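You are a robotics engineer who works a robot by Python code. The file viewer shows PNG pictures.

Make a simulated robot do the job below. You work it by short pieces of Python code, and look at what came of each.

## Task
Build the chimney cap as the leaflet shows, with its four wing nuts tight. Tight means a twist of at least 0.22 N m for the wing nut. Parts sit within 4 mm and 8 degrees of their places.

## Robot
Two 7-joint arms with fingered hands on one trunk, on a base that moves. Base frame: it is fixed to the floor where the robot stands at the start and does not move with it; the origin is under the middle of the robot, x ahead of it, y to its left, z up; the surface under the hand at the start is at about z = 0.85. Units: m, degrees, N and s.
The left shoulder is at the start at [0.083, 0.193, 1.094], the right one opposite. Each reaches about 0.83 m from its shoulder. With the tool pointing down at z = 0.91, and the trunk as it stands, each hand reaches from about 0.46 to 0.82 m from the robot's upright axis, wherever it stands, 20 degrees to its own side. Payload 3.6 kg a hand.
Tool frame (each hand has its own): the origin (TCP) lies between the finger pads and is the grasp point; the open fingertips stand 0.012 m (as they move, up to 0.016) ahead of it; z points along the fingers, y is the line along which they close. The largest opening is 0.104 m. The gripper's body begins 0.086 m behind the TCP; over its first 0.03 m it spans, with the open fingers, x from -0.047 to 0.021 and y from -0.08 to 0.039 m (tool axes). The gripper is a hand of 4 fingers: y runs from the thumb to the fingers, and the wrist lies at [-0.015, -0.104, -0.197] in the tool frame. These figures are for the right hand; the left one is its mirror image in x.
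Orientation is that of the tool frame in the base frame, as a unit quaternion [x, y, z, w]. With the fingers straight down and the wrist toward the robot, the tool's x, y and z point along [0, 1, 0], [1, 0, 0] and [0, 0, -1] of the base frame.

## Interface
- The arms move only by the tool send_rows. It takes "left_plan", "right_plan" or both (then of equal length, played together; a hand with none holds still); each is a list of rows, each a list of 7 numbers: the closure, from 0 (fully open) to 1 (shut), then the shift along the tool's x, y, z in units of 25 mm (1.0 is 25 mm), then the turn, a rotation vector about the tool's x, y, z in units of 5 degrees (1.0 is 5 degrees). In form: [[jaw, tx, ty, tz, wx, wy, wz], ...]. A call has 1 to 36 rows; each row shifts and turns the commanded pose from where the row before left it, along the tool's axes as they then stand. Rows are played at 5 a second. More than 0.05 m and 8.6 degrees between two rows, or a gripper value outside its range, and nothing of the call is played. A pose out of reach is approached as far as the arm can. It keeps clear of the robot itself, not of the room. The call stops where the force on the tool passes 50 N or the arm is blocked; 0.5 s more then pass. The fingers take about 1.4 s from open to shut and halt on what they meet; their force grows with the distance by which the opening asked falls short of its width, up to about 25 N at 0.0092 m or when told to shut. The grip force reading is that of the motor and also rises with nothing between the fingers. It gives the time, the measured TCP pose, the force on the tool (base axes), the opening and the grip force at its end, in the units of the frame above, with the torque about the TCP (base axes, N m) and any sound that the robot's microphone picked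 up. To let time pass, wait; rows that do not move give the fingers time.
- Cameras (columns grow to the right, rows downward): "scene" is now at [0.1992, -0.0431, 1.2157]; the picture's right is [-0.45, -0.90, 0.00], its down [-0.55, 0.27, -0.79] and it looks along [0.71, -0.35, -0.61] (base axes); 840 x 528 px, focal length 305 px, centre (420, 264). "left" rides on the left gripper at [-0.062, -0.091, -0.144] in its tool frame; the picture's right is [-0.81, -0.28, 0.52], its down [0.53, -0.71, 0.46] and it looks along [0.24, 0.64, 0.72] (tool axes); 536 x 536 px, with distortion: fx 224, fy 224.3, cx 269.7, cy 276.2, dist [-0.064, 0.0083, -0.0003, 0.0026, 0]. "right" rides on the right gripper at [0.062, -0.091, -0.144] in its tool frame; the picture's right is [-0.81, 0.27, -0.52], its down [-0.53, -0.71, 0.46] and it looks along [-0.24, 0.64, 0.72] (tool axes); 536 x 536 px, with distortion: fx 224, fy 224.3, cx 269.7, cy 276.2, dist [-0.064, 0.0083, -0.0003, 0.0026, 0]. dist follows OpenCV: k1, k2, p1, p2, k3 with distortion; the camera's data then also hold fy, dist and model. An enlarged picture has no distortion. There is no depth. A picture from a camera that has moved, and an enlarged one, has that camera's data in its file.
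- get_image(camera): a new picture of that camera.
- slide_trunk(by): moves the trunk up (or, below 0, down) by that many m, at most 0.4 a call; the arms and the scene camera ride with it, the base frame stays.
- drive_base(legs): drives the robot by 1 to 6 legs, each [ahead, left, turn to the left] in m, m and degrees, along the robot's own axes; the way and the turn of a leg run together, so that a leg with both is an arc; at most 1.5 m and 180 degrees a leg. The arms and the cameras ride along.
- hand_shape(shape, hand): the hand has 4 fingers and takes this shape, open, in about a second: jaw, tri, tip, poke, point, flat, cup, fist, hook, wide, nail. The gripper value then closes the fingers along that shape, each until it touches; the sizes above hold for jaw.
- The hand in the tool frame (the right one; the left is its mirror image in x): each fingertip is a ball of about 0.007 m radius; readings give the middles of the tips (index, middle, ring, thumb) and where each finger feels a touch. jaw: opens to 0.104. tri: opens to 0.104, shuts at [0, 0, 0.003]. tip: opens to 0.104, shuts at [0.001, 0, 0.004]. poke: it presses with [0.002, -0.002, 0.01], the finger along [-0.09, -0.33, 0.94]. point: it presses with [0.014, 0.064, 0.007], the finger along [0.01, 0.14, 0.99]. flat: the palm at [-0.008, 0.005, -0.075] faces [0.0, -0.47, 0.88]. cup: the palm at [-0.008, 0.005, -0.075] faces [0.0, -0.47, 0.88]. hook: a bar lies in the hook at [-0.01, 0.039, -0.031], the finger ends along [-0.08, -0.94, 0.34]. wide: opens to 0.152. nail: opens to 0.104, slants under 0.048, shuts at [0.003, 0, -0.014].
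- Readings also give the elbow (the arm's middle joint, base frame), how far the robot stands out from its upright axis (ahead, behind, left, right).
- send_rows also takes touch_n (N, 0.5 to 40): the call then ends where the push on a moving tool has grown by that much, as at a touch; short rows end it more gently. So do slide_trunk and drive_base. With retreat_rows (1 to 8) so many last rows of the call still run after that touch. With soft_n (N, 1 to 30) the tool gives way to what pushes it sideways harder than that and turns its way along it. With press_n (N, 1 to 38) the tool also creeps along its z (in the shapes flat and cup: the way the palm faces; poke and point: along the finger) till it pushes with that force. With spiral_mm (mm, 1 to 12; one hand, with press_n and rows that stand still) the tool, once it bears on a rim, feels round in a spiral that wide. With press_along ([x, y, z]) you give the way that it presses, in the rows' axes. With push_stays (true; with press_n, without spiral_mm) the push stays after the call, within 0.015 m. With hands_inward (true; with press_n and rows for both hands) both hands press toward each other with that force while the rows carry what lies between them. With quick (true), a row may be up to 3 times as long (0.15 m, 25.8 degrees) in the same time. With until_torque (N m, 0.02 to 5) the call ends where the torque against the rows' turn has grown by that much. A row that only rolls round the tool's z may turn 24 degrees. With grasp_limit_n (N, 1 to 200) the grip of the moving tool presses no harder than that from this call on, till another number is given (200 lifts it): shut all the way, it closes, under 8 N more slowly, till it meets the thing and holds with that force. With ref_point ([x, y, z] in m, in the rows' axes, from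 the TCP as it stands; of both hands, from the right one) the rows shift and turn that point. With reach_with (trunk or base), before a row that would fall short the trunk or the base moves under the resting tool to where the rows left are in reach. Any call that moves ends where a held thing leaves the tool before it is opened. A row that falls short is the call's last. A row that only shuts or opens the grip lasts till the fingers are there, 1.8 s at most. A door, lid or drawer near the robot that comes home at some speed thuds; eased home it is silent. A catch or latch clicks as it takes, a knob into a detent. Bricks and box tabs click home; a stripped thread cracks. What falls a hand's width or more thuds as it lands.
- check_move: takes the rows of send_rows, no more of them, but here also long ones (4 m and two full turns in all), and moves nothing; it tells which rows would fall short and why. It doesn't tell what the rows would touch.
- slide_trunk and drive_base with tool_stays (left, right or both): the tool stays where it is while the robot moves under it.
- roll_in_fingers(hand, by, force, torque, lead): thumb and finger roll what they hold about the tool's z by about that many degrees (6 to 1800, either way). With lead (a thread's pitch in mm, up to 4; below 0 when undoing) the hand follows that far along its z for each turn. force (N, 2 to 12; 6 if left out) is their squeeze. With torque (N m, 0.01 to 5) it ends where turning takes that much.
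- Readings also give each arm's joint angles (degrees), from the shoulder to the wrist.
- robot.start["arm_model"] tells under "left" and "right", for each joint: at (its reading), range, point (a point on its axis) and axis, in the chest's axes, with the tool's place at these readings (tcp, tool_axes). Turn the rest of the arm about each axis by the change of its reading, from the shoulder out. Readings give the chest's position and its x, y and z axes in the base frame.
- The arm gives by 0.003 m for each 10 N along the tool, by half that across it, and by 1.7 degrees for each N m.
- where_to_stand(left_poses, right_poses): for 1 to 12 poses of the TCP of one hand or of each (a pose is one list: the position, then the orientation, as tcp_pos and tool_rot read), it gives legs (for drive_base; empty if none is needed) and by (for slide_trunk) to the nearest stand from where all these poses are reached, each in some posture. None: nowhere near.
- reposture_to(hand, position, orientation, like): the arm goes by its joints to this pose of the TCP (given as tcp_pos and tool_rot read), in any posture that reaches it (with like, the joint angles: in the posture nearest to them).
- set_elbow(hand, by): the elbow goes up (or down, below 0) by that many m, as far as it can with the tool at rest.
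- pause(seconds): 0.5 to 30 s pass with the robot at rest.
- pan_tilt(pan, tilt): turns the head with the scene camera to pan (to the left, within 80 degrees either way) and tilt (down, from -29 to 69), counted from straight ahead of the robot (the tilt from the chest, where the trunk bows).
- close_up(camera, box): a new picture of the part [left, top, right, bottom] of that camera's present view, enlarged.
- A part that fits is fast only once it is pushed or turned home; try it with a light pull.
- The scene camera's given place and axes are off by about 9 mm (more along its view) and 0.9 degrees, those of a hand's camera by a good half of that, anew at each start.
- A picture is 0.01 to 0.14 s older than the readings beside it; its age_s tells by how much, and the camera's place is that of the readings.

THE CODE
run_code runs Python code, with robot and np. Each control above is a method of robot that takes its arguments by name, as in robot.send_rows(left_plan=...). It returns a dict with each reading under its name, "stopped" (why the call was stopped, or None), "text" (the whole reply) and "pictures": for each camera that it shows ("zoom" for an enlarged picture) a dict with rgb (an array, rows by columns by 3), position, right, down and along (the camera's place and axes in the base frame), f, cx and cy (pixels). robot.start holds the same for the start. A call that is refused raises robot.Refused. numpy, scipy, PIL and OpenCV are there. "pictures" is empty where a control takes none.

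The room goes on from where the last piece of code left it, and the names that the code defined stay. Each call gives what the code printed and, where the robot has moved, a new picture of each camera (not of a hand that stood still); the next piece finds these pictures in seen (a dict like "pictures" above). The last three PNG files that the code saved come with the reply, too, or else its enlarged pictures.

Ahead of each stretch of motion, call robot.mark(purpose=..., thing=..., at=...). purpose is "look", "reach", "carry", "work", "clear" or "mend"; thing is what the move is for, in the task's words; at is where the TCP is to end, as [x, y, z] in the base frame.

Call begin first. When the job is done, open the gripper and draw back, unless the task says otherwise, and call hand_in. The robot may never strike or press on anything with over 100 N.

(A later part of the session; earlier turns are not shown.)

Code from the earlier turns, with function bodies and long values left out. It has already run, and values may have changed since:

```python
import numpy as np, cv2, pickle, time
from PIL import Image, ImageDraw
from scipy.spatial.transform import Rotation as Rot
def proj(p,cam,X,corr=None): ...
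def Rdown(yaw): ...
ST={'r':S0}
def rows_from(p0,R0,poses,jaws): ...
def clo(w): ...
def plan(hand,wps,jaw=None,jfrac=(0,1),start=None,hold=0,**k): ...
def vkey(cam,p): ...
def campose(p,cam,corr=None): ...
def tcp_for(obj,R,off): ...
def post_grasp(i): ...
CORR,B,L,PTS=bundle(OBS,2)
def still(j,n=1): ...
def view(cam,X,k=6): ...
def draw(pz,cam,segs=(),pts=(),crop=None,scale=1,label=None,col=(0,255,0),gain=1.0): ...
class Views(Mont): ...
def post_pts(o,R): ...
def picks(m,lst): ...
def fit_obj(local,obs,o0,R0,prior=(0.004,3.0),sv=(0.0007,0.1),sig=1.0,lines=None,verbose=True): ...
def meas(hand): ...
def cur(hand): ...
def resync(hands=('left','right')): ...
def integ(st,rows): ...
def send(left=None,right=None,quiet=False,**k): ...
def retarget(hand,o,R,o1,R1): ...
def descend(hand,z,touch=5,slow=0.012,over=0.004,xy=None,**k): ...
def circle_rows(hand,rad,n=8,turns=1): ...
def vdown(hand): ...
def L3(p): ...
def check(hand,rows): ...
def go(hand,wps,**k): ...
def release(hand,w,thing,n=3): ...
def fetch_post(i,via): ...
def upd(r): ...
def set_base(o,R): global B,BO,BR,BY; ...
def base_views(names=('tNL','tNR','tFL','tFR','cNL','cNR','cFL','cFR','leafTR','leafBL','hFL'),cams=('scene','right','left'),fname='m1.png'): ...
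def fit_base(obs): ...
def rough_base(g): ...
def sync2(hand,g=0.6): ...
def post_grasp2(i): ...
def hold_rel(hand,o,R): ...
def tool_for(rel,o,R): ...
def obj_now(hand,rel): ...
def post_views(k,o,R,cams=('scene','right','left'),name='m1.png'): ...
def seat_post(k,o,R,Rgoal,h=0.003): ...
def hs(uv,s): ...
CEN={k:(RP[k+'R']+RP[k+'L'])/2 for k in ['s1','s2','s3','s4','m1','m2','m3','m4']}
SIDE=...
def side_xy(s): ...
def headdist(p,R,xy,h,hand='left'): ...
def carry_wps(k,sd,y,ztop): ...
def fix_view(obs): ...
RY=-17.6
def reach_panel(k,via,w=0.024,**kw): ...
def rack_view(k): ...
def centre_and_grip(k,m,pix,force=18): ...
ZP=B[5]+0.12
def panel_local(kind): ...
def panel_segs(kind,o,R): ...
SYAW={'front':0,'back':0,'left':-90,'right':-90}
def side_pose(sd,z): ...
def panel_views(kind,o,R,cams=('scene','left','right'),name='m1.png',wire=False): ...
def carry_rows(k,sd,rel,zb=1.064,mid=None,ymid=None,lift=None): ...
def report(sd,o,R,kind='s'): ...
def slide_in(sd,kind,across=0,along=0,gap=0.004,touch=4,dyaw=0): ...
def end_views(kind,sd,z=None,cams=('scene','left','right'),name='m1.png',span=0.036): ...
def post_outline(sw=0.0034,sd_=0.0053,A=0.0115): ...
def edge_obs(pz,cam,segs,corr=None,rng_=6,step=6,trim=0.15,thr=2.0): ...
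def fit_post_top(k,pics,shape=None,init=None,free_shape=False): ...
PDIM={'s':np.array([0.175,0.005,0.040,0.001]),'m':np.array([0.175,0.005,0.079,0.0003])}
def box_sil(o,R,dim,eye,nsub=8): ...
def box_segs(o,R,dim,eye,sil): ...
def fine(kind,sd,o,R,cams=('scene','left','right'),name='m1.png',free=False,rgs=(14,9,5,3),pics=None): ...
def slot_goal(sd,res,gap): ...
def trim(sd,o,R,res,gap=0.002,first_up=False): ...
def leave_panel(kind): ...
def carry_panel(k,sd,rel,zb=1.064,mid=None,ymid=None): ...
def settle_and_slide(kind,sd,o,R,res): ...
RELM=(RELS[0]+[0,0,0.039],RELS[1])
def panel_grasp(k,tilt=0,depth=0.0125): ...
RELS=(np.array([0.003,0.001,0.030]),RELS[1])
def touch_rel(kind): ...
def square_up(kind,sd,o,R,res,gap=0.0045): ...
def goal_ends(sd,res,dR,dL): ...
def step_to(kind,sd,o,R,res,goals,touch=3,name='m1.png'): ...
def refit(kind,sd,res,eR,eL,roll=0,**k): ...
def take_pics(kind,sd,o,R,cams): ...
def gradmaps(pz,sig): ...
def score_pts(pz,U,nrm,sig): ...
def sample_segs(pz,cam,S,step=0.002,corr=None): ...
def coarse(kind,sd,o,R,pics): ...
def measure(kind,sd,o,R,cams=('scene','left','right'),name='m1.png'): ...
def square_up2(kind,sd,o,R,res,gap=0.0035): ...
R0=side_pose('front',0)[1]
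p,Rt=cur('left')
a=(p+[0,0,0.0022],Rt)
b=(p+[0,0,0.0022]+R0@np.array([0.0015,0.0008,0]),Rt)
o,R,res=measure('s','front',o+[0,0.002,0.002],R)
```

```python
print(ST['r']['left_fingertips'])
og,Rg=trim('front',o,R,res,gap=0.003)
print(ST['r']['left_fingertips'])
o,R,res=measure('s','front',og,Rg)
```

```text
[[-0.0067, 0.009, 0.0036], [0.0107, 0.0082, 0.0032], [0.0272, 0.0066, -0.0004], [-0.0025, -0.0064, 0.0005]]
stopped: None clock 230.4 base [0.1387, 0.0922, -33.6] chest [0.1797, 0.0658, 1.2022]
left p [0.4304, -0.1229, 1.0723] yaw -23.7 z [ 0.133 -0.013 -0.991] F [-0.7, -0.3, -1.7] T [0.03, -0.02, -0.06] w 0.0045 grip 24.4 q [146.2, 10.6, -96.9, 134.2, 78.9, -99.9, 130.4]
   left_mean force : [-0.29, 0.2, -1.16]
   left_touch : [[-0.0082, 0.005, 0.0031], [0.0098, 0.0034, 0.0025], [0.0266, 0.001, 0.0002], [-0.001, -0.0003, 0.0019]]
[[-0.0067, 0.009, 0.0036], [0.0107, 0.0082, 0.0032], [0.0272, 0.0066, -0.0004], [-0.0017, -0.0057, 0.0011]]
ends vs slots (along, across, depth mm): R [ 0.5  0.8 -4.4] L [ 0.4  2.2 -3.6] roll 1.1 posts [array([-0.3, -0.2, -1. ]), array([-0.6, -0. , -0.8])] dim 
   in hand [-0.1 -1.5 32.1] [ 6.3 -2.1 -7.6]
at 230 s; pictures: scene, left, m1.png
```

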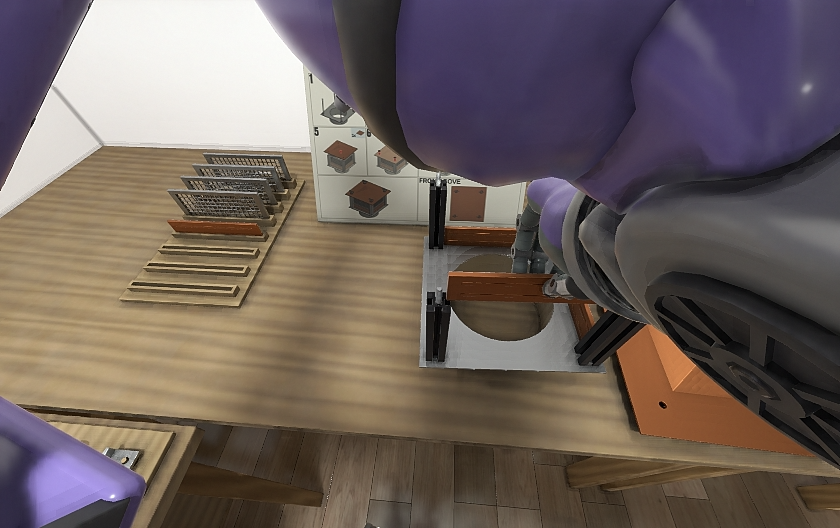

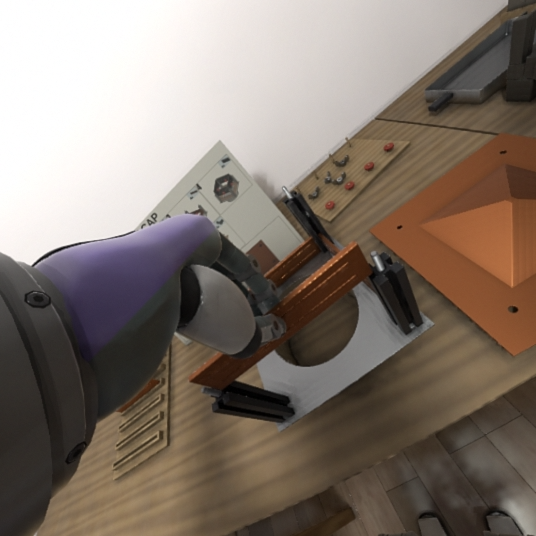

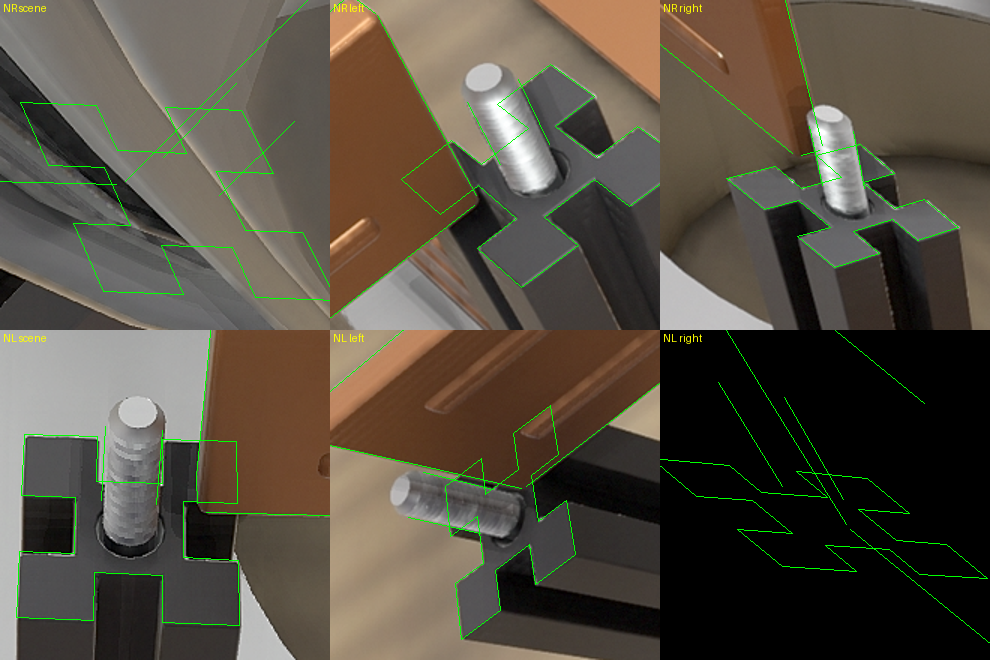

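```python
def nudge(kind,sd,o,R,res,gap,across=0.0,along=0.0,keep_roll=True):
    og,Rg=slot_goal(sd,res,gap); og=og+Rg@np.array([along,across,0])
    if keep_roll:
        z=R[:,2]-Rg[:,0]*(R[:,2]@Rg[:,0]); z/=np.linalg.norm(z); Rg=np.array([Rg[:,0],np.cross(z,Rg[:,0]),z]).T
    T=retarget('left',o,R,og,Rg)
    send(left=plan('left',[T],v=0.002,w=1.0,acc=0.004,hold=2),touch_n=4)
    return measure(kind,sd,og,Rg)
o,R,res=nudge('s','front',o,R,res,0.002,across=0.0003,along=0.0004)
```

```text
stopped: None clock 231.4 base [0.1387, 0.0922, -33.6] chest [0.1796, 0.0658, 1.2022]
left p [0.43, -0.1206, 1.0701] yaw -23.7 z [ 0.133 -0.006 -0.991] F [0.5, -1.0, -1.1] T [-0.02, -0.02, 0.02] w 0.0043 grip 24.5 q [146.0, 10.3, -97.2, 134.2, 78.9, -100.0, 130.5]
   left_mean force : [0.13, -0.06, -1.13]
   left_touch : [[-0.0078, 0.0049, 0.0027], [0.0096, 0.0028, 0.0016], [0.026, 0.0012, -0.0006], [-0.0012, -0.0012, 0.0024]]
ends vs slots (along, across, depth mm): R [ 1.7  0.  -0.9] L [ 1.5  1.9 -1.4] roll 1.5 posts [array([-0.3, -0.3, -0.9]), array([-0.5, -0.1, -0.8])] dim 
   in hand [-1.3 -0.8 32.8] [ 5.8 -2.  -7.4]
at 231 s; pictures: scene, m1.png
```

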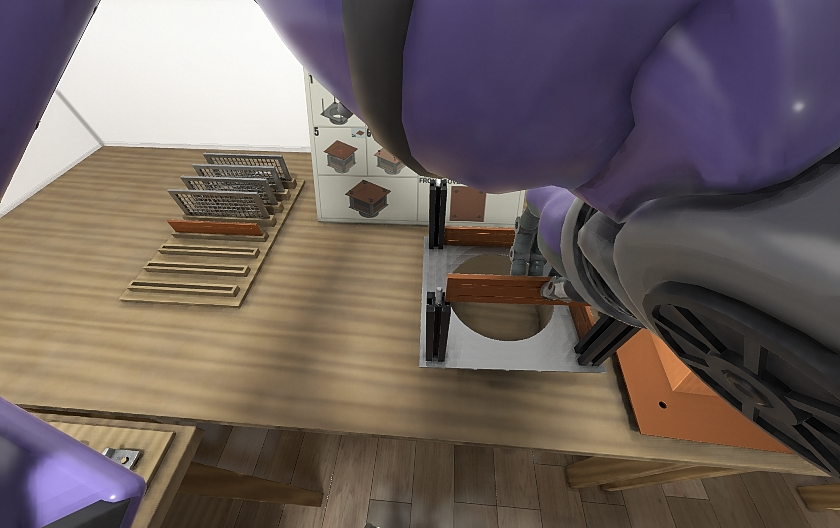

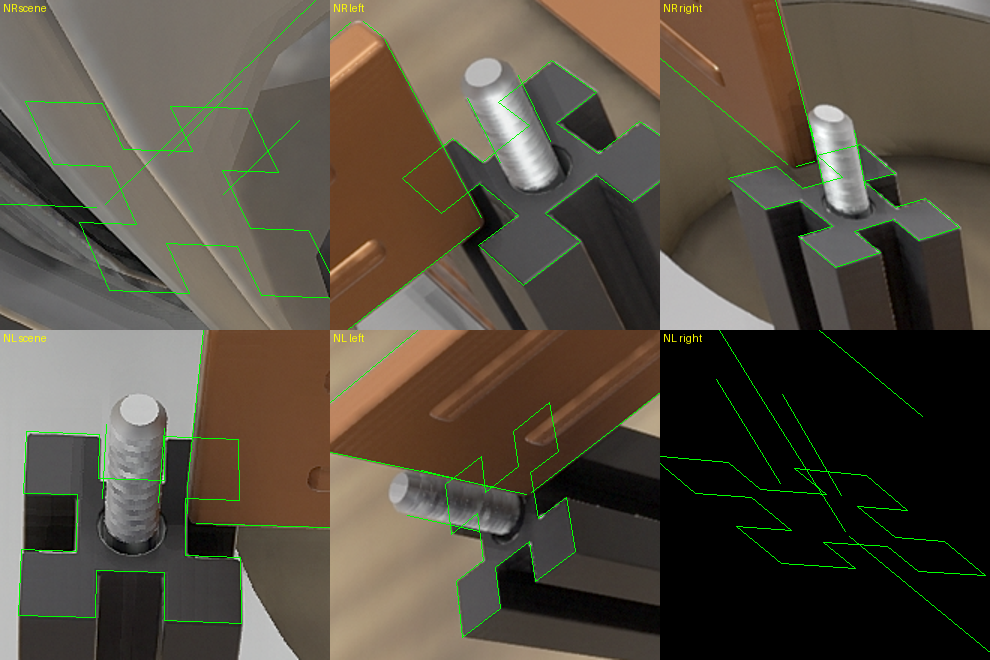

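```python
def ends_pose(sd,res,eR,eL,R=None):
    R0=side_pose(sd,ZP)[1]; a=res['slotR']+R0@(np.array(eR)/1000); b=res['slotL']+R0@(np.array(eL)/1000)
    x=(b-a)/np.linalg.norm(b-a); z=(R0[:,2] if R is None else R[:,2]).copy(); z-=x*(z@x); z/=np.linalg.norm(z)
    return (a+b)/2,np.array([x,np.cross(z,x),z]).T
def ends_to(kind,sd,o,R,res,goals,touch=4,keep_roll=True):
    rows=[]; st=cur('left')
    for eR,eL in goals:
        g=ends_pose(sd,res,eR,eL,R if keep_roll else None); T=retarget('left',o,R,*g); rows+=plan('left',[T],start=st,v=0.002,w=1.0,acc=0.005); st=T
    send(left=rows+still(1.0,1),touch_n=touch)
    return measure(kind,sd,*g)
robot.mark(purpose='work',thing='slat',at=L3(cur('left')[0]-[0,0,0.121]))
o,R,res=ends_to('s','front',o,R,res,[([0.6,0,3.0],[0.6,-0.3,-2.5])])
```

```text
stopped: None clock 232.6 base [0.1387, 0.0922, -33.6] chest [0.1797, 0.0659, 1.2022]
left p [0.4272, -0.1223, 1.0688] yaw -23.2 z [ 0.14   0.023 -0.99 ] F [0.1, -0.7, -0.3] T [-0.03, 0.03, 0.02] w 0.0043 grip 24.8 q [145.9, 8.5, -97.3, 132.4, 80.3, -100.9, 130.2]
   left_touch : [[-0.008, 0.0046, 0.0029], [0.011, 0.0032, 0.0028], [0.0257, 0.0014, 0.0001], [-0.0015, -0.0016, 0.0019]]
ends vs slots (along, across, depth mm): R [ 0.8 -0.6  3.3] L [ 0.4 -0.3 -2.3] roll 1.4 posts [array([-0.4, -0.3, -0.8]), array([-0.5, -0. , -0.9])] dim 
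   in hand [-0.9 -0.1 33.3] [ 5.9 -2.  -7.2]
at 233 s; pictures: scene, m1.png
```

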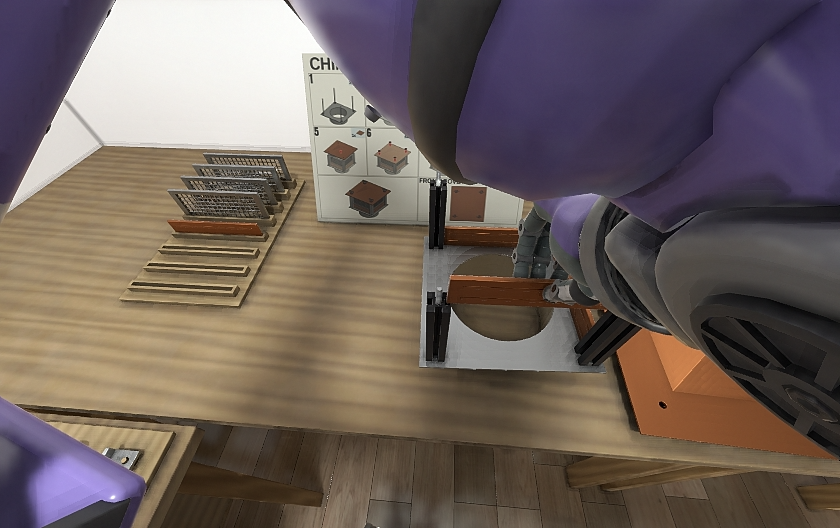

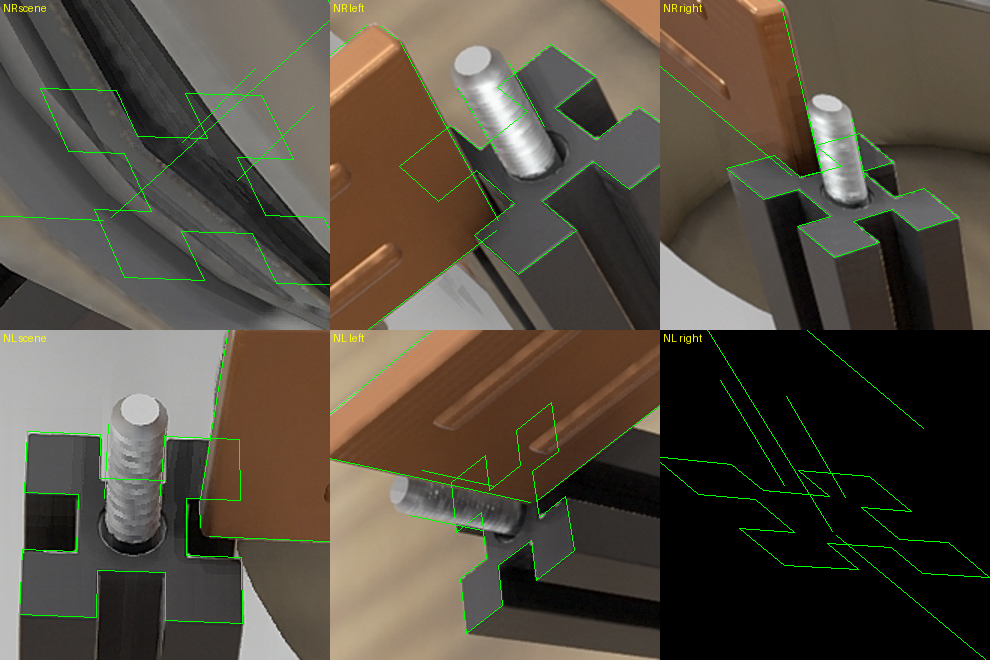

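```python
def finish_slide(kind,sd,o,R,res,first,touch=4):
    """first: goals for the ends before levelling; then straight down to the seat"""
    D=120.0 if kind=='s' else 80.0
    rows=[]; st=cur('left')
    for eR,eL in first:
        T=retarget('left',o,R,*ends_pose(sd,res,eR,eL,R)); rows+=plan('left',[T],start=st,v=0.002,w=1.0,acc=0.005); st=T
    d0=max(first[-1][0][2],first[-1][1][2])+6
    Ts=[retarget('left',o,R,*ends_pose(sd,res,[0,0,d],[0,0,d],None)) for d in (d0,D-10,D+5)]
    assert check('left',rows_from(*cur('left'),Ts,[1,1,1]))
    rows+=plan('left',[Ts[0]],start=st,v=0.003,w=1.0,acc=0.01)+plan('left',[Ts[1]],start=Ts[0],v=0.005,acc=0.02,vend=0.003)+plan('left',[Ts[2]],start=Ts[1],v=0.0025,acc=0.01)
    zs=Ts[2][0][2]+0.005
    robot.mark(purpose='work',thing='slat' if kind=='s' else 'mesh panel',at=L3(np.r_[Ts[2][0][:2],zs]))
    r=send(left=rows,touch_n=touch); print('above seat %.4f'%(meas('left')[0][2]-zs),'elbow',r['left_elbow']); return zs
zs=finish_slide('s','front',o,R,res,[([0.6,-0.4,7.3],[0.4,-0.1,2.5])])
```

```text
stopped: stopped in row 34 (left hand): the force on the tool changed by as much as was asked; the commanded pose now lies on the row's line, as far along as the tool got clock 240.0 base [0.1387, 0.0922, -33.6] chest [0.1774, 0.0679, 1.2052]
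left p [0.4293, -0.124, 0.9483] yaw -22.8 z [ 0.11   0.004 -0.994] F [0.5, 0.6, 1.5] T [-0.03, -0.02, 0.01] w 0.0044 grip 25.0 q [131.6, 2.9, -114.4, 132.7, 60.7, -97.3, 142.4]
   left_touch : [[-0.0084, 0.0053, 0.0031], [0.0105, 0.0031, 0.0023], [0.027, 0.0015, 0.0], [-0.0004, -0.0014, 0.0021]]
   stopped in row 34 (left hand) : the force on the tool changed by as much as was asked; the commanded pose now lies on the row's line, as far along as the tool got
above seat -0.0006 elbow [0.5473, 0.0413, 1.2728]
at 240 s; pictures: scene, left
```

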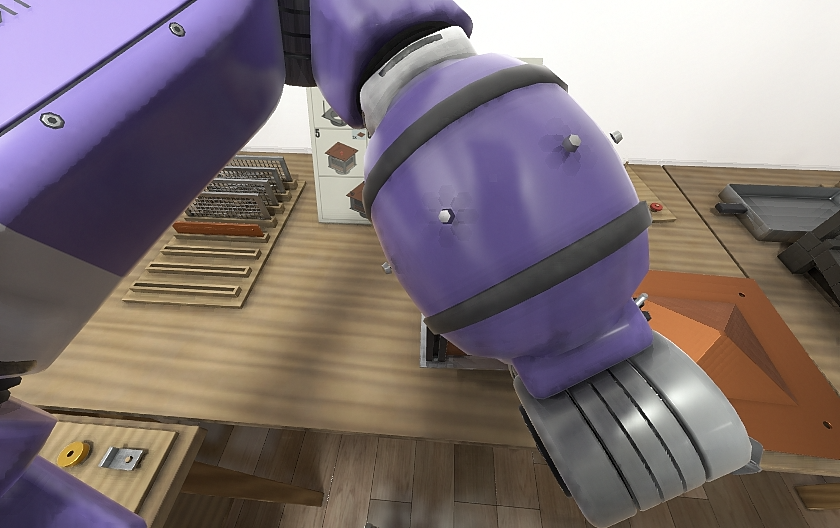

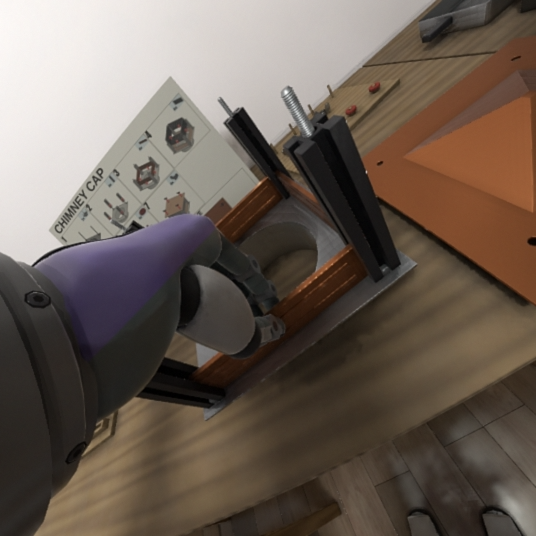

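```python
print(SIDE,SYAW,RELS,RELM,PDIM,B)
print(panel_grasp('s4',tilt=18,depth=0.014))
```

```text
{'front': array([ 0.    , -0.0951]), 'back': array([0.    , 0.0951]), 'left': array([0.0951, 0.    ]), 'right': array([-0.0951,  0.    ])} {'front': 0, 'back': 0, 'left': -90, 'right': -90} (array([0.003, 0.001, 0.03 ]), array([[ 0.9925,  0.1218, -0.0021],
       [-0.1218,  0.9919, -0.0348],
       [-0.0021,  0.0348,  0.9994]])) (array([ 0.003 , -0.002 ,  0.0675]), array([[ 0.9925,  0.1218, -0.0021],
       [-0.1218,  0.9919, -0.0348],
       [-0.0021,  0.0348,  0.9994]])) {'s': array([0.175 , 0.0053, 0.04  , 0.001 ]), 'm': array([0.175 , 0.005 , 0.079 , 0.0003])} [ 0.5237 -0.1485 -0.2735  0.1902  0.2297  0.916   1.0573]
(array([0.8128, 0.3062, 0.8901]), array([[ 0.3355,  0.8959,  0.2911],
       [ 0.9421, -0.319 , -0.1037],
       [ 0.    ,  0.309 , -0.9511]]))
at 240 s; pictures: none, as the robot has not moved
```

```python
p,Rt=cur('left'); robot.mark(purpose='clear',thing='slat',at=L3(np.r_[p[:2],1.10]))
send(left=still(clo(0.019)),quiet=True); print('touch after opening',ST['r'].get('left_touch'),ST['r']['left_fingertips'])
p,Rt=meas('left')
pz=view('right',p+[0,0,0.03],3)
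im=Image.fromarray(pz['rgb']); d=ImageDraw.Draw(im)
xr=0.0272  # ring finger plane (nearest to... )
for x,col in ((-0.006,(0,255,0)),):
  for y in np.arange(-0.04,0.07,0.01):
    a,b=proj(pz,'right',p+Rt@np.array([x,y,0.01])),proj(pz,'right',p+Rt@np.array([x,y,-0.08])); d.line([*a,*b],fill=col if abs(y)>1e-6 else (255,0,0))
  for z in np.arange(-0.08,0.011,0.01):
    a,b=proj(pz,'right',p+Rt@np.array([x,-0.04,z])),proj(pz,'right',p+Rt@np.array([x,0.06,z])); d.line([*a,*b],fill=col if abs(z)>1e-6 else (255,0,0))
im.save('m1.png'); Image.fromarray(pz['rgb']).save('m2.png'); print(campose(pz,'right')[0], Rt.T@(campose(pz,'right')[0]-p))
```

```text
touch after opening None [[-0.0065, 0.016, 0.0043], [0.0116, 0.0161, 0.0043], [0.027, 0.0168, -0.0008], [0.0002, -0.0169, 0.003]]
[ 0.2248 -0.3763  1.2801] [-0.2948 -0.056  -0.3544]
at 241 s; pictures: scene, left, m1.png, m2.png
```

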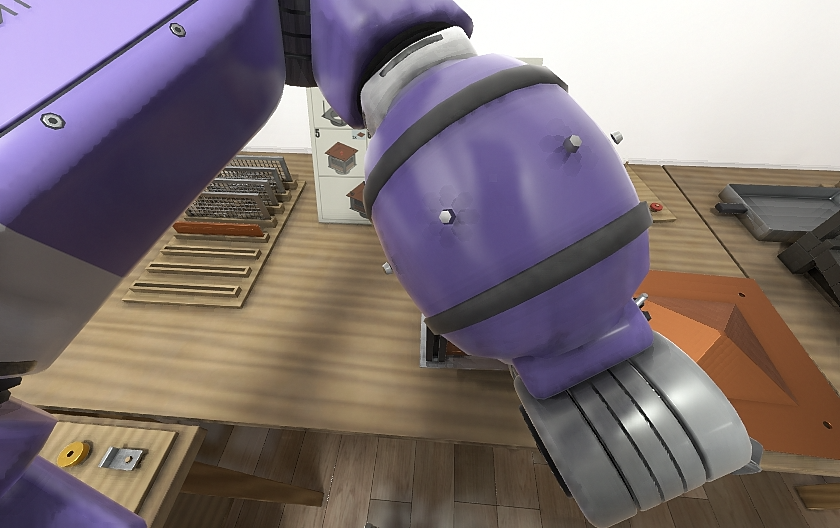

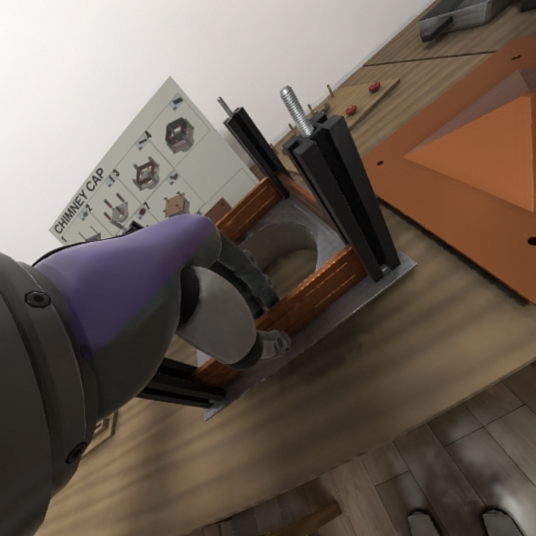

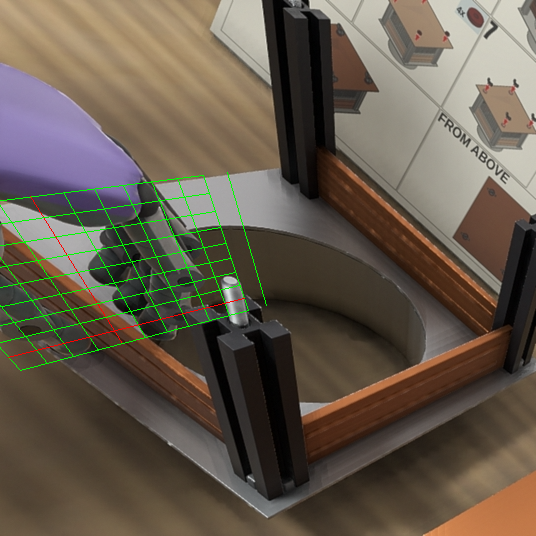

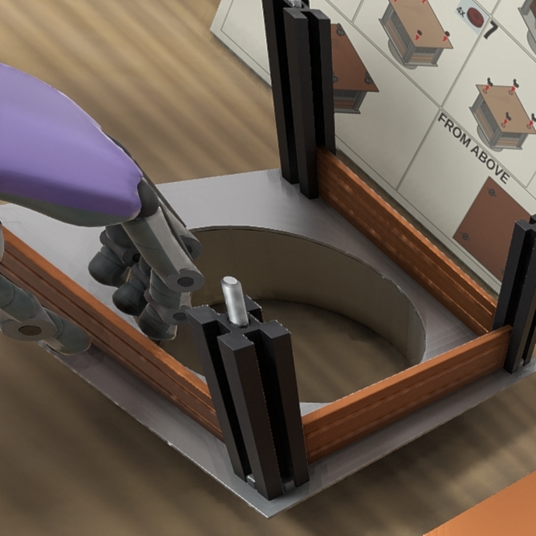

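```python
p,Rt=cur('left')
via=[(np.r_[p[:2],1.105],Rt),((0.64,0.04,1.11),Rdown(-32)@Rot.from_euler('x',-8,degrees=True).as_matrix())]
g,Rg=panel_grasp('s4',tilt=18,depth=0.014)
rows=plan('left',via+[(g+[0,0,0.085],Rg),(g+[0,0,0.036],Rg)],blend=0.04,acc=0.01)
print(len(rows),robot.check_move(left_plan=rows[:36])['text'][:300])
g,Rg=reach_panel('s4',via,w=0.019,tilt=18,depth=0.014)
m=rack_view('s4')
```

```text
25 every row is in reach
left fingertips at the last pose, as now bent (base frame): [[0.826, 0.295, 0.925], [0.832, 0.311, 0.924], [0.837, 0.326, 0.928], [0.798, 0.311, 0.915]]
stopped: None clock 248.4 base [0.1387, 0.0922, -33.6] chest [0.178, 0.0672, 1.2074]
left p [0.8143, 0.3063, 0.8885] yaw -19.4 z [ 0.29  -0.112 -0.951] F [-0.1, -1.3, 0.4] T [0.0, 0.03, -0.01] w 0.0197 grip 0.0 q [138.0, 104.6, -135.5, 100.4, 39.3, -17.7, 47.5]
aim [0.8128 0.3062 0.8901] [[-0.0065, 0.016, 0.0043], [0.0113, 0.017, 0.0042], [0.027, 0.0168, -0.0008], [0.0002, -0.0169, 0.003]]
at 248 s; pictures: scene, left, m1.png
```

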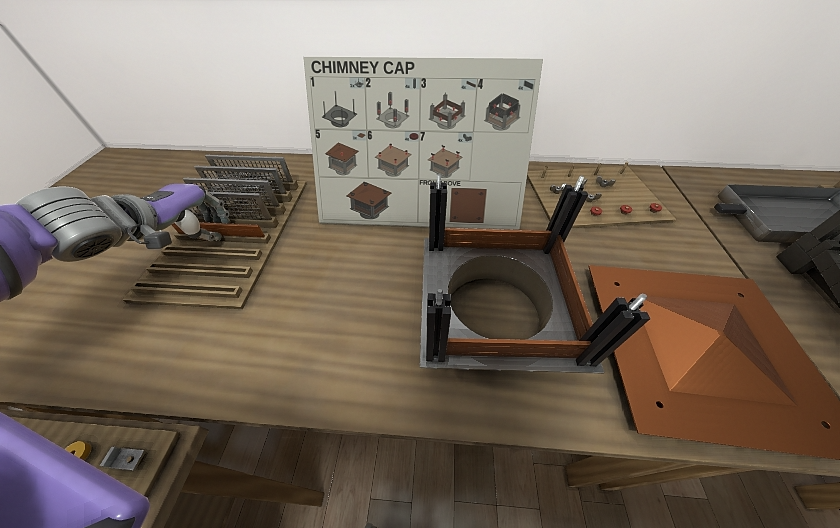

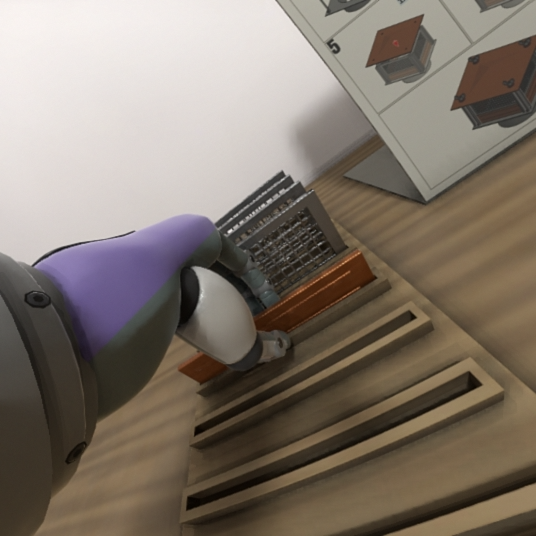

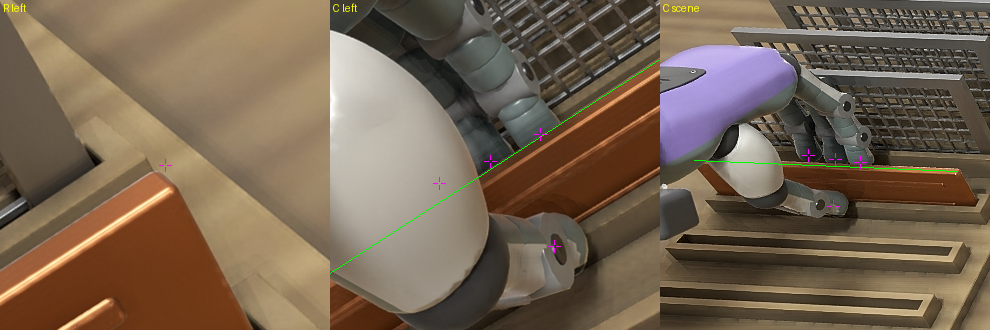

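```python
r=send(left=still(0.86)+still(0.91)+still(1.0,2)); print(r['left_fingertips'])
m=rack_view('s4')
```

```text
stopped: None clock 250.5 base [0.1387, 0.0922, -33.6] chest [0.1777, 0.0673, 1.2074]
left p [0.8122, 0.3056, 0.89] yaw -19.7 z [ 0.29  -0.11  -0.951] F [-2.5, 0.8, 0.0] T [0.03, 0.06, -0.13] w 0.0089 grip 25.0 q [137.8, 104.6, -135.3, 100.5, 39.6, -17.6, 47.2]
   left_mean force : [-0.81, 0.15, 0.02]
   left_touch : [[-0.0049, 0.0053, 0.001], [0.0111, 0.0048, 0.001], [0.027, 0.0051, -0.0015], [0.0001, -0.0014, 0.002]]
[[-0.0047, 0.009, 0.0034], [0.0108, 0.0086, 0.0026], [0.028, 0.0095, 0.0], [0.0004, -0.0065, 0.0011]]
at 251 s; pictures: scene, left, m1.png
```

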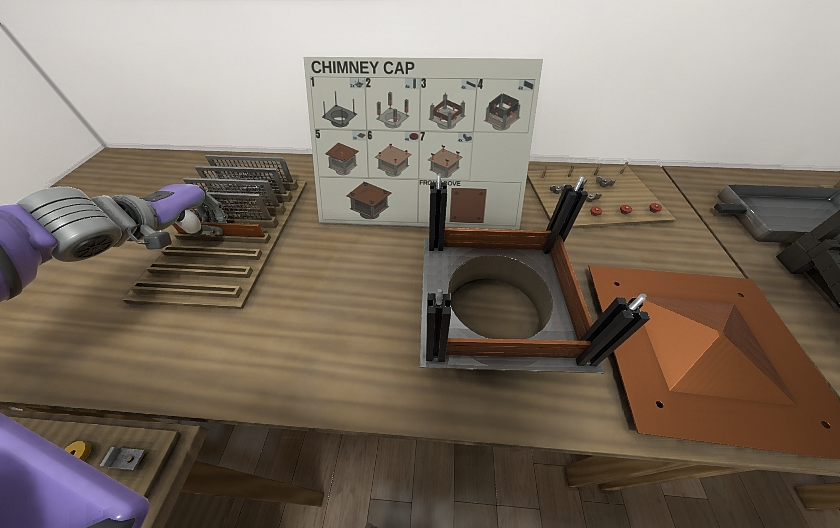

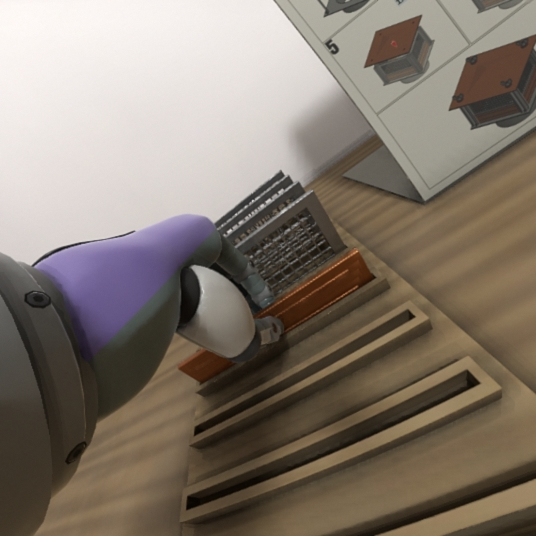

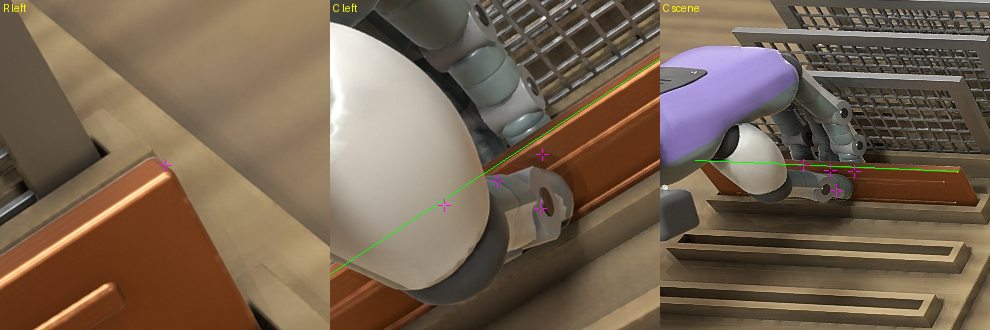

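```python
rel0=hold_rel('left',CEN['s4']-[0,0,0.04],Rdown(RY)); print(np.round(rel0[0]*1000,1),np.round(np.degrees(Rot.from_matrix(rel0[1]).as_rotvec()),1))
Rr=Rot.from_euler('xz',[14,-5],degrees=True).as_matrix()
rel=(np.array([0.003,0.001,0.002])+Rr@np.array([0,0,0.026]),Rr)
rows,t=carry_rows('s4','left',rel,1.066,(0.665,0.15,1.115),-66)
print(len(rows),t,robot.check_move(left_plan=rows[:36])['text'][:300])
r=carry_panel('s4','left',rel,zb=1.066,mid=(0.665,0.15,1.115),ymid=-66)
o,R=obj_now('left',rel)
m=panel_views('s',o,R,wire=True)
```

```text
[ 3.9 -7.4 27.8] [18.1  0.7 -2.2]
24 [ 0.5471 -0.0545  1.0936] every row is in reach
left fingertips at the last pose, as now bent (base frame): [[0.539, -0.062, 1.094], [0.554, -0.067, 1.095], [0.57, -0.073, 1.097], [0.549, -0.05, 1.092]]
stopped: None clock 255.5 base [0.1387, 0.0922, -33.6] chest [0.1781, 0.0672, 1.2072]
left p [0.5478, -0.0553, 1.0955] yaw -110.8 z [-0.065 -0.236 -0.969] F [-0.6, -0.9, -0.6] T [-0.01, 0.0, 0.0] w 0.0058 grip 24.2 q [120.4, 66.8, -83.3, 121.2, 118.2, -51.1, -28.3]
   left_mean force : [0.01, 0.04, -1.0]
   left_touch : [[-0.0065, 0.0061, 0.0031], [0.0099, 0.0033, 0.0016], [0.0256, 0.0013, -0.0008], [-0.0002, -0.0014, 0.0023]]
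[[-0.0046, 0.0102, 0.003], [0.0105, 0.0082, 0.0031], [0.0267, 0.0064, -0.0016], [0.0004, -0.0065, 0.0011]] [0.577, 0.3656, 1.214]
at 256 s; pictures: scene, left, m1.png
```

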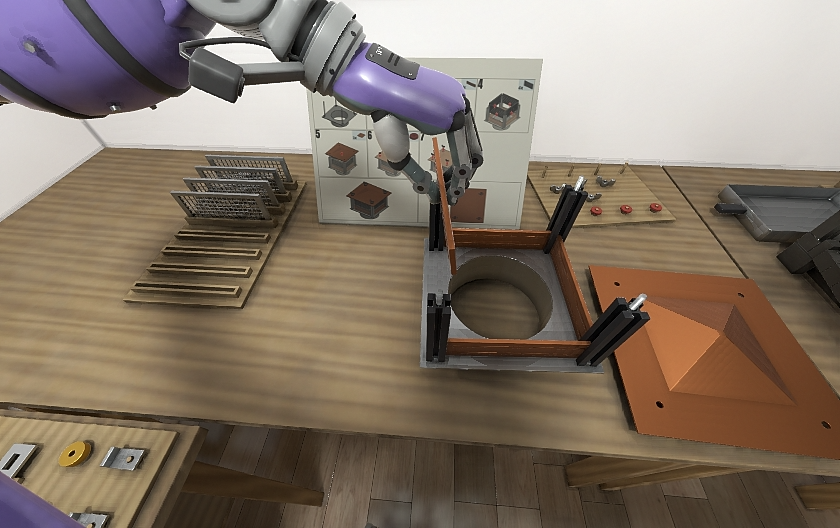

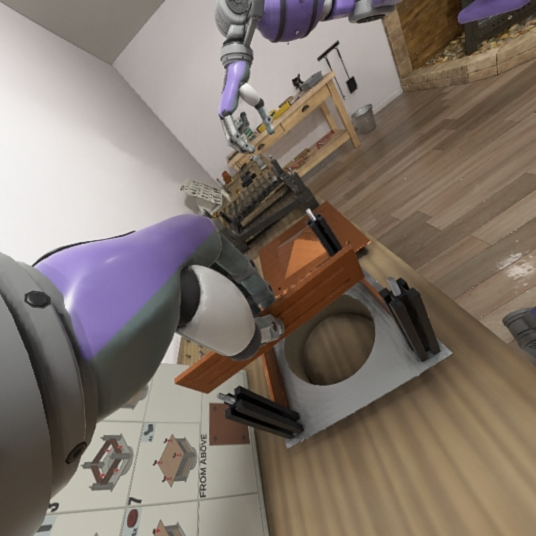

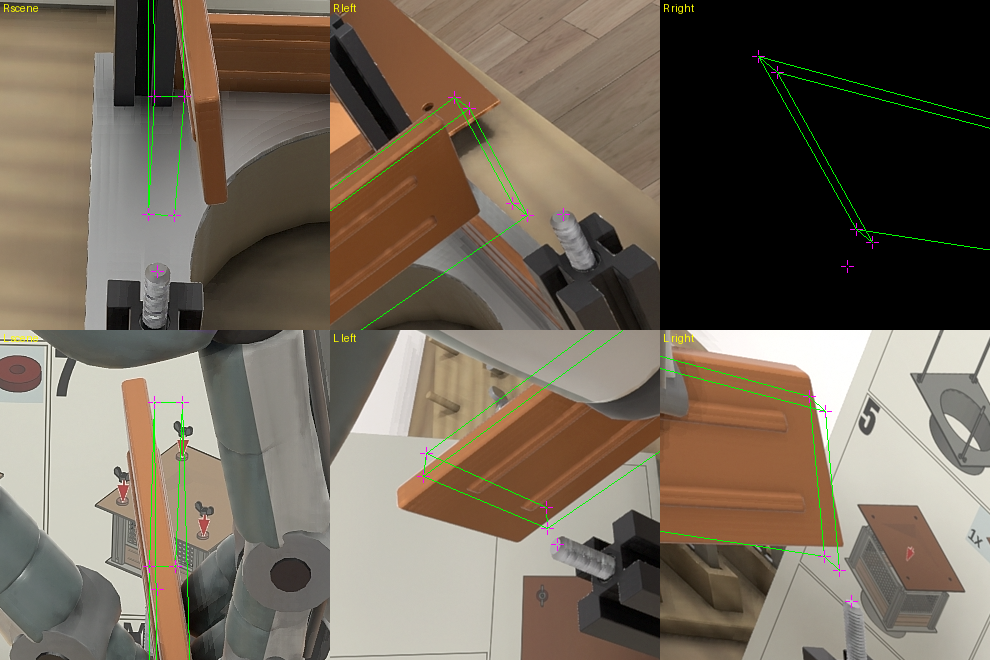

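```python
Rr=Rot.from_euler('xz',[8,-8.5],degrees=True).as_matrix()
rel=(np.array([0.003,0.001,0.002])+Rr@np.array([0,0,0.026]),Rr)
o,R=obj_now('left',rel)
o,R,res=measure('s','left',o,R)
```

```text
ends vs slots (along, across, depth mm): R [  7.2  13.6 -27.6] L [  5.5  -2.6 -36.3] roll 7.8 posts [array([-0.3,  0.2, -0.9]), array([ 0.4, -0.4,  1.1])] dim 
   in hand [ 8.3 -0.8 28.1] [ 6.4  3.5 -9.5]
at 256 s; pictures: m1.png
```

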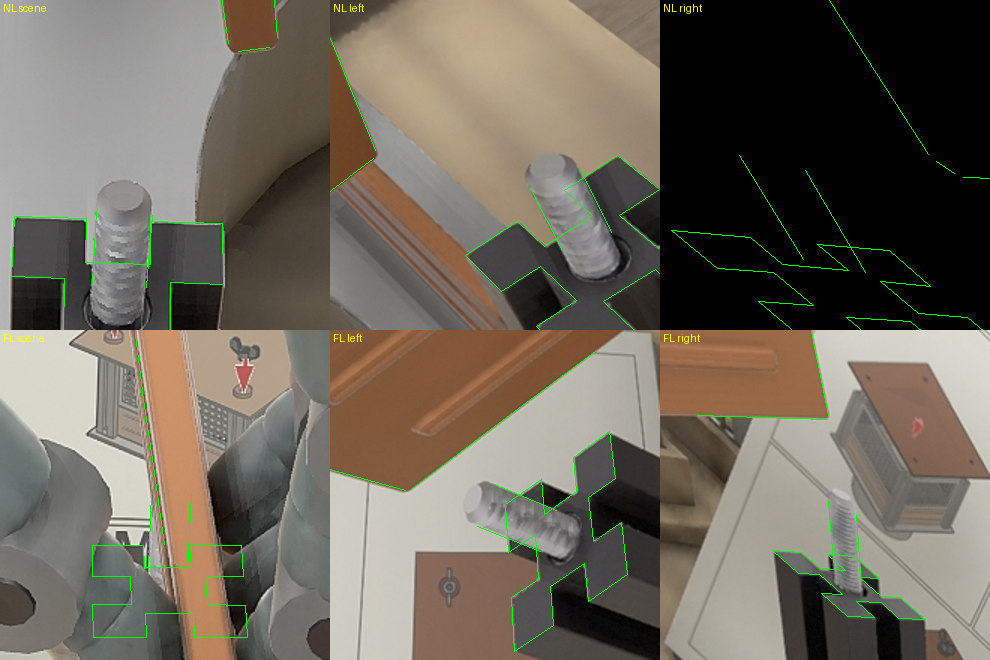

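```python
o,R,res=square_up2('s','left',o,R,res,gap=0.004)
```

```text
stopped: None clock 258.4 base [0.1387, 0.0922, -33.6] chest [0.178, 0.0672, 1.2072]
left p [0.5432, -0.0529, 1.0684] yaw -115.1 z [-0.091 -0.086 -0.992] F [-0.3, -0.2, -0.9] T [0.0, 0.02, 0.01] w 0.0051 grip 25.2 q [119.3, 61.6, -84.5, 117.1, 118.2, -58.9, -29.6]
   left_mean force : [-0.23, 0.37, -0.99]
   left_touch : [[-0.0074, 0.0051, 0.0027], [0.01, 0.0028, 0.0014], [0.0276, 0.0022, -0.0008], [0.0, -0.0016, 0.0019]]
[[-0.0077, 0.0095, 0.0033], [0.0105, 0.0082, 0.0031], [0.0271, 0.0068, 0.0001], [-0.0014, -0.0063, 0.0013]]
ends vs slots (along, across, depth mm): R [-1.2 -6.4 -4.2] L [-2.4  4.6 -1.8] roll -0.2 posts [array([-0.4,  0.2, -1. ]), array([ 0.3, -0.2,  1.3])] dim 
   in hand [ 6.7 -2.9 28.7] [ 6.7  2.2 -5.9]
at 258 s; pictures: scene, left, m1.png
```

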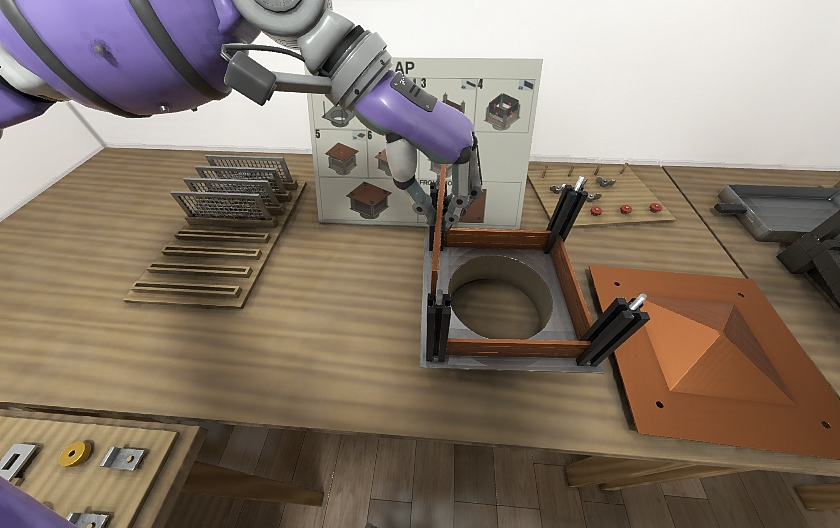

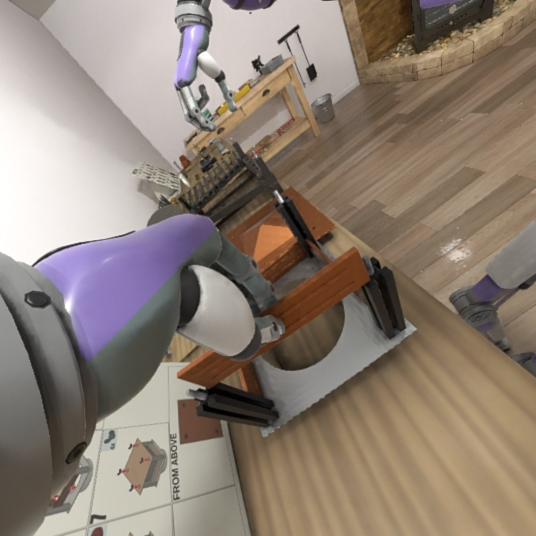

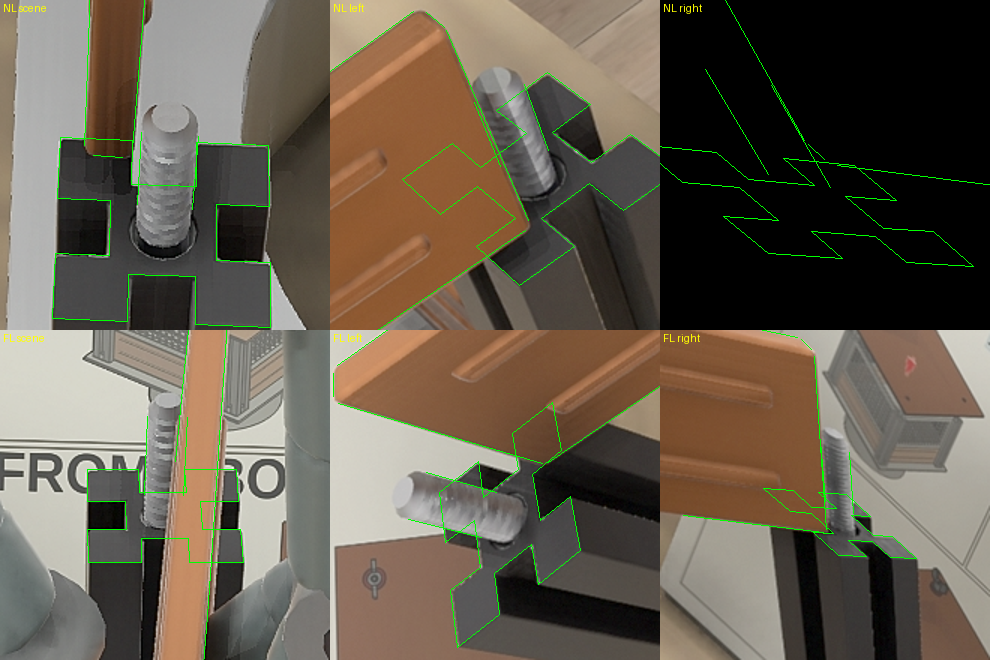

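```python
o,R,res=ends_to('s','left',o,R,res,[([0,0,-3.0],[0,0,-3.3])])
```

```text
stopped: None clock 260.1 base [0.1387, 0.0922, -33.6] chest [0.179, 0.067, 1.2027]
left p [0.5457, -0.0533, 1.0695] yaw -111.6 z [-0.075 -0.093 -0.993] F [0.3, 0.2, -0.4] T [0.0, 0.02, -0.01] w 0.0054 grip 24.7 q [123.8, 62.6, -88.0, 119.1, 116.8, -56.4, -25.5]
   left_touch : [[-0.0043, 0.0052, 0.0023], [0.0108, 0.0027, 0.0021], [0.0261, 0.0015, -0.001], [0.0013, -0.0008, 0.0022]]
ends vs slots (along, across, depth mm): R [ 1.5 -0.5 -2.8] L [ 0.7 -1.6 -4.8] roll -0.2 posts [array([-0.4,  0.1, -0.9]), array([ 0.3, -0.2,  0.9])] dim 
   in hand [ 6.8 -2.4 29.1] [ 6.7  3.  -6.3]
at 260 s; pictures: scene, left, m1.png
```

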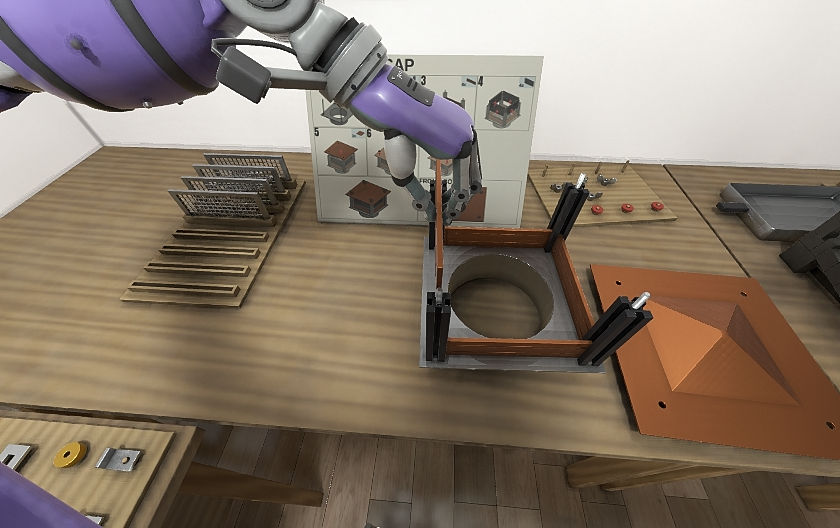

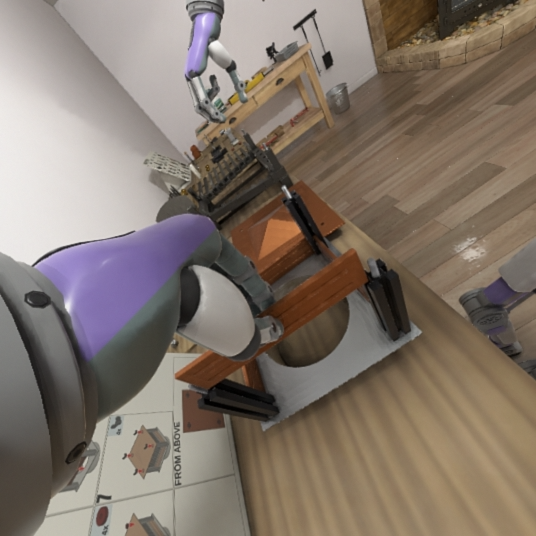

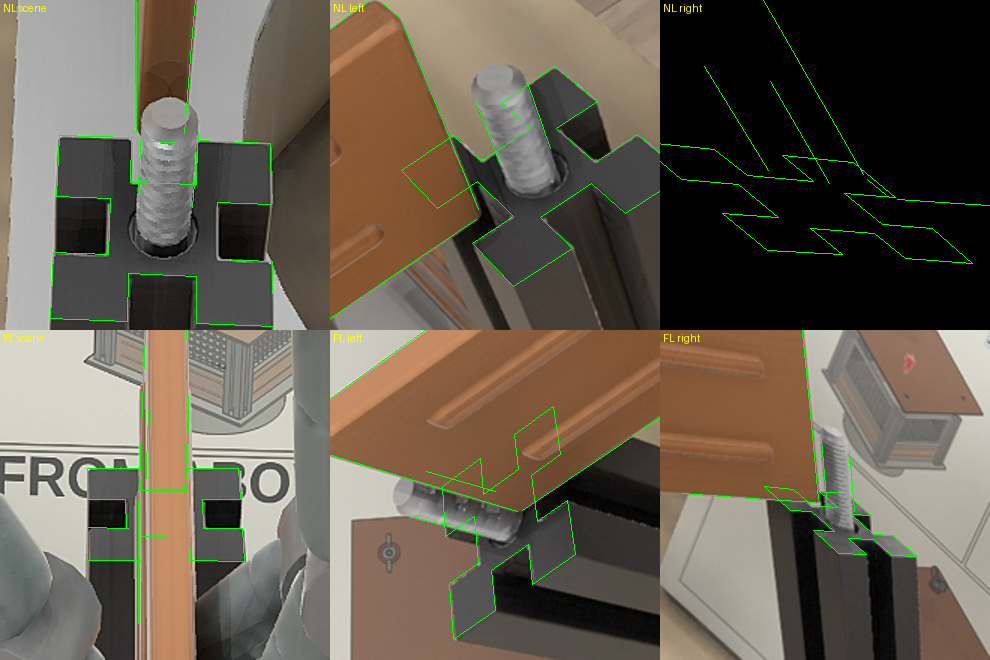

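```python
robot.mark(purpose='work',thing='slat',at=L3(cur('left')[0]-[0,0,0.124]))
o,R,res=ends_to('s','left',o,R,res,[([0.6,0,3.0],[0.0,0.0,-2.5])])
```

```text
stopped: None clock 261.1 base [0.1387, 0.0922, -33.6] chest [0.1791, 0.067, 1.2027]
left p [0.5423, -0.0548, 1.0631] yaw -112.4 z [-0.057 -0.095 -0.994] F [0.1, -0.1, 0.4] T [-0.01, 0.03, -0.06] w 0.0054 grip 24.9 q [123.4, 62.7, -88.3, 120.2, 115.2, -55.5, -25.4]
   left_touch : [[-0.0071, 0.0054, 0.0018], [0.0095, 0.0025, 0.0018], [0.0259, 0.0018, -0.0009], [-0.0003, -0.0005, 0.0023]]
ends vs slots (along, across, depth mm): R [-0.9  0.7  3. ] L [-1.6 -0.9 -0.7] roll -1.4 posts [array([-0.6, -0.5, -0.9]), array([ 0.2, -0.2,  0.7])] dim 
   in hand [ 6.5 -3.3 27.7] [ 7.7  2.5 -7.4]
at 261 s; pictures: scene, left, m1.png
```

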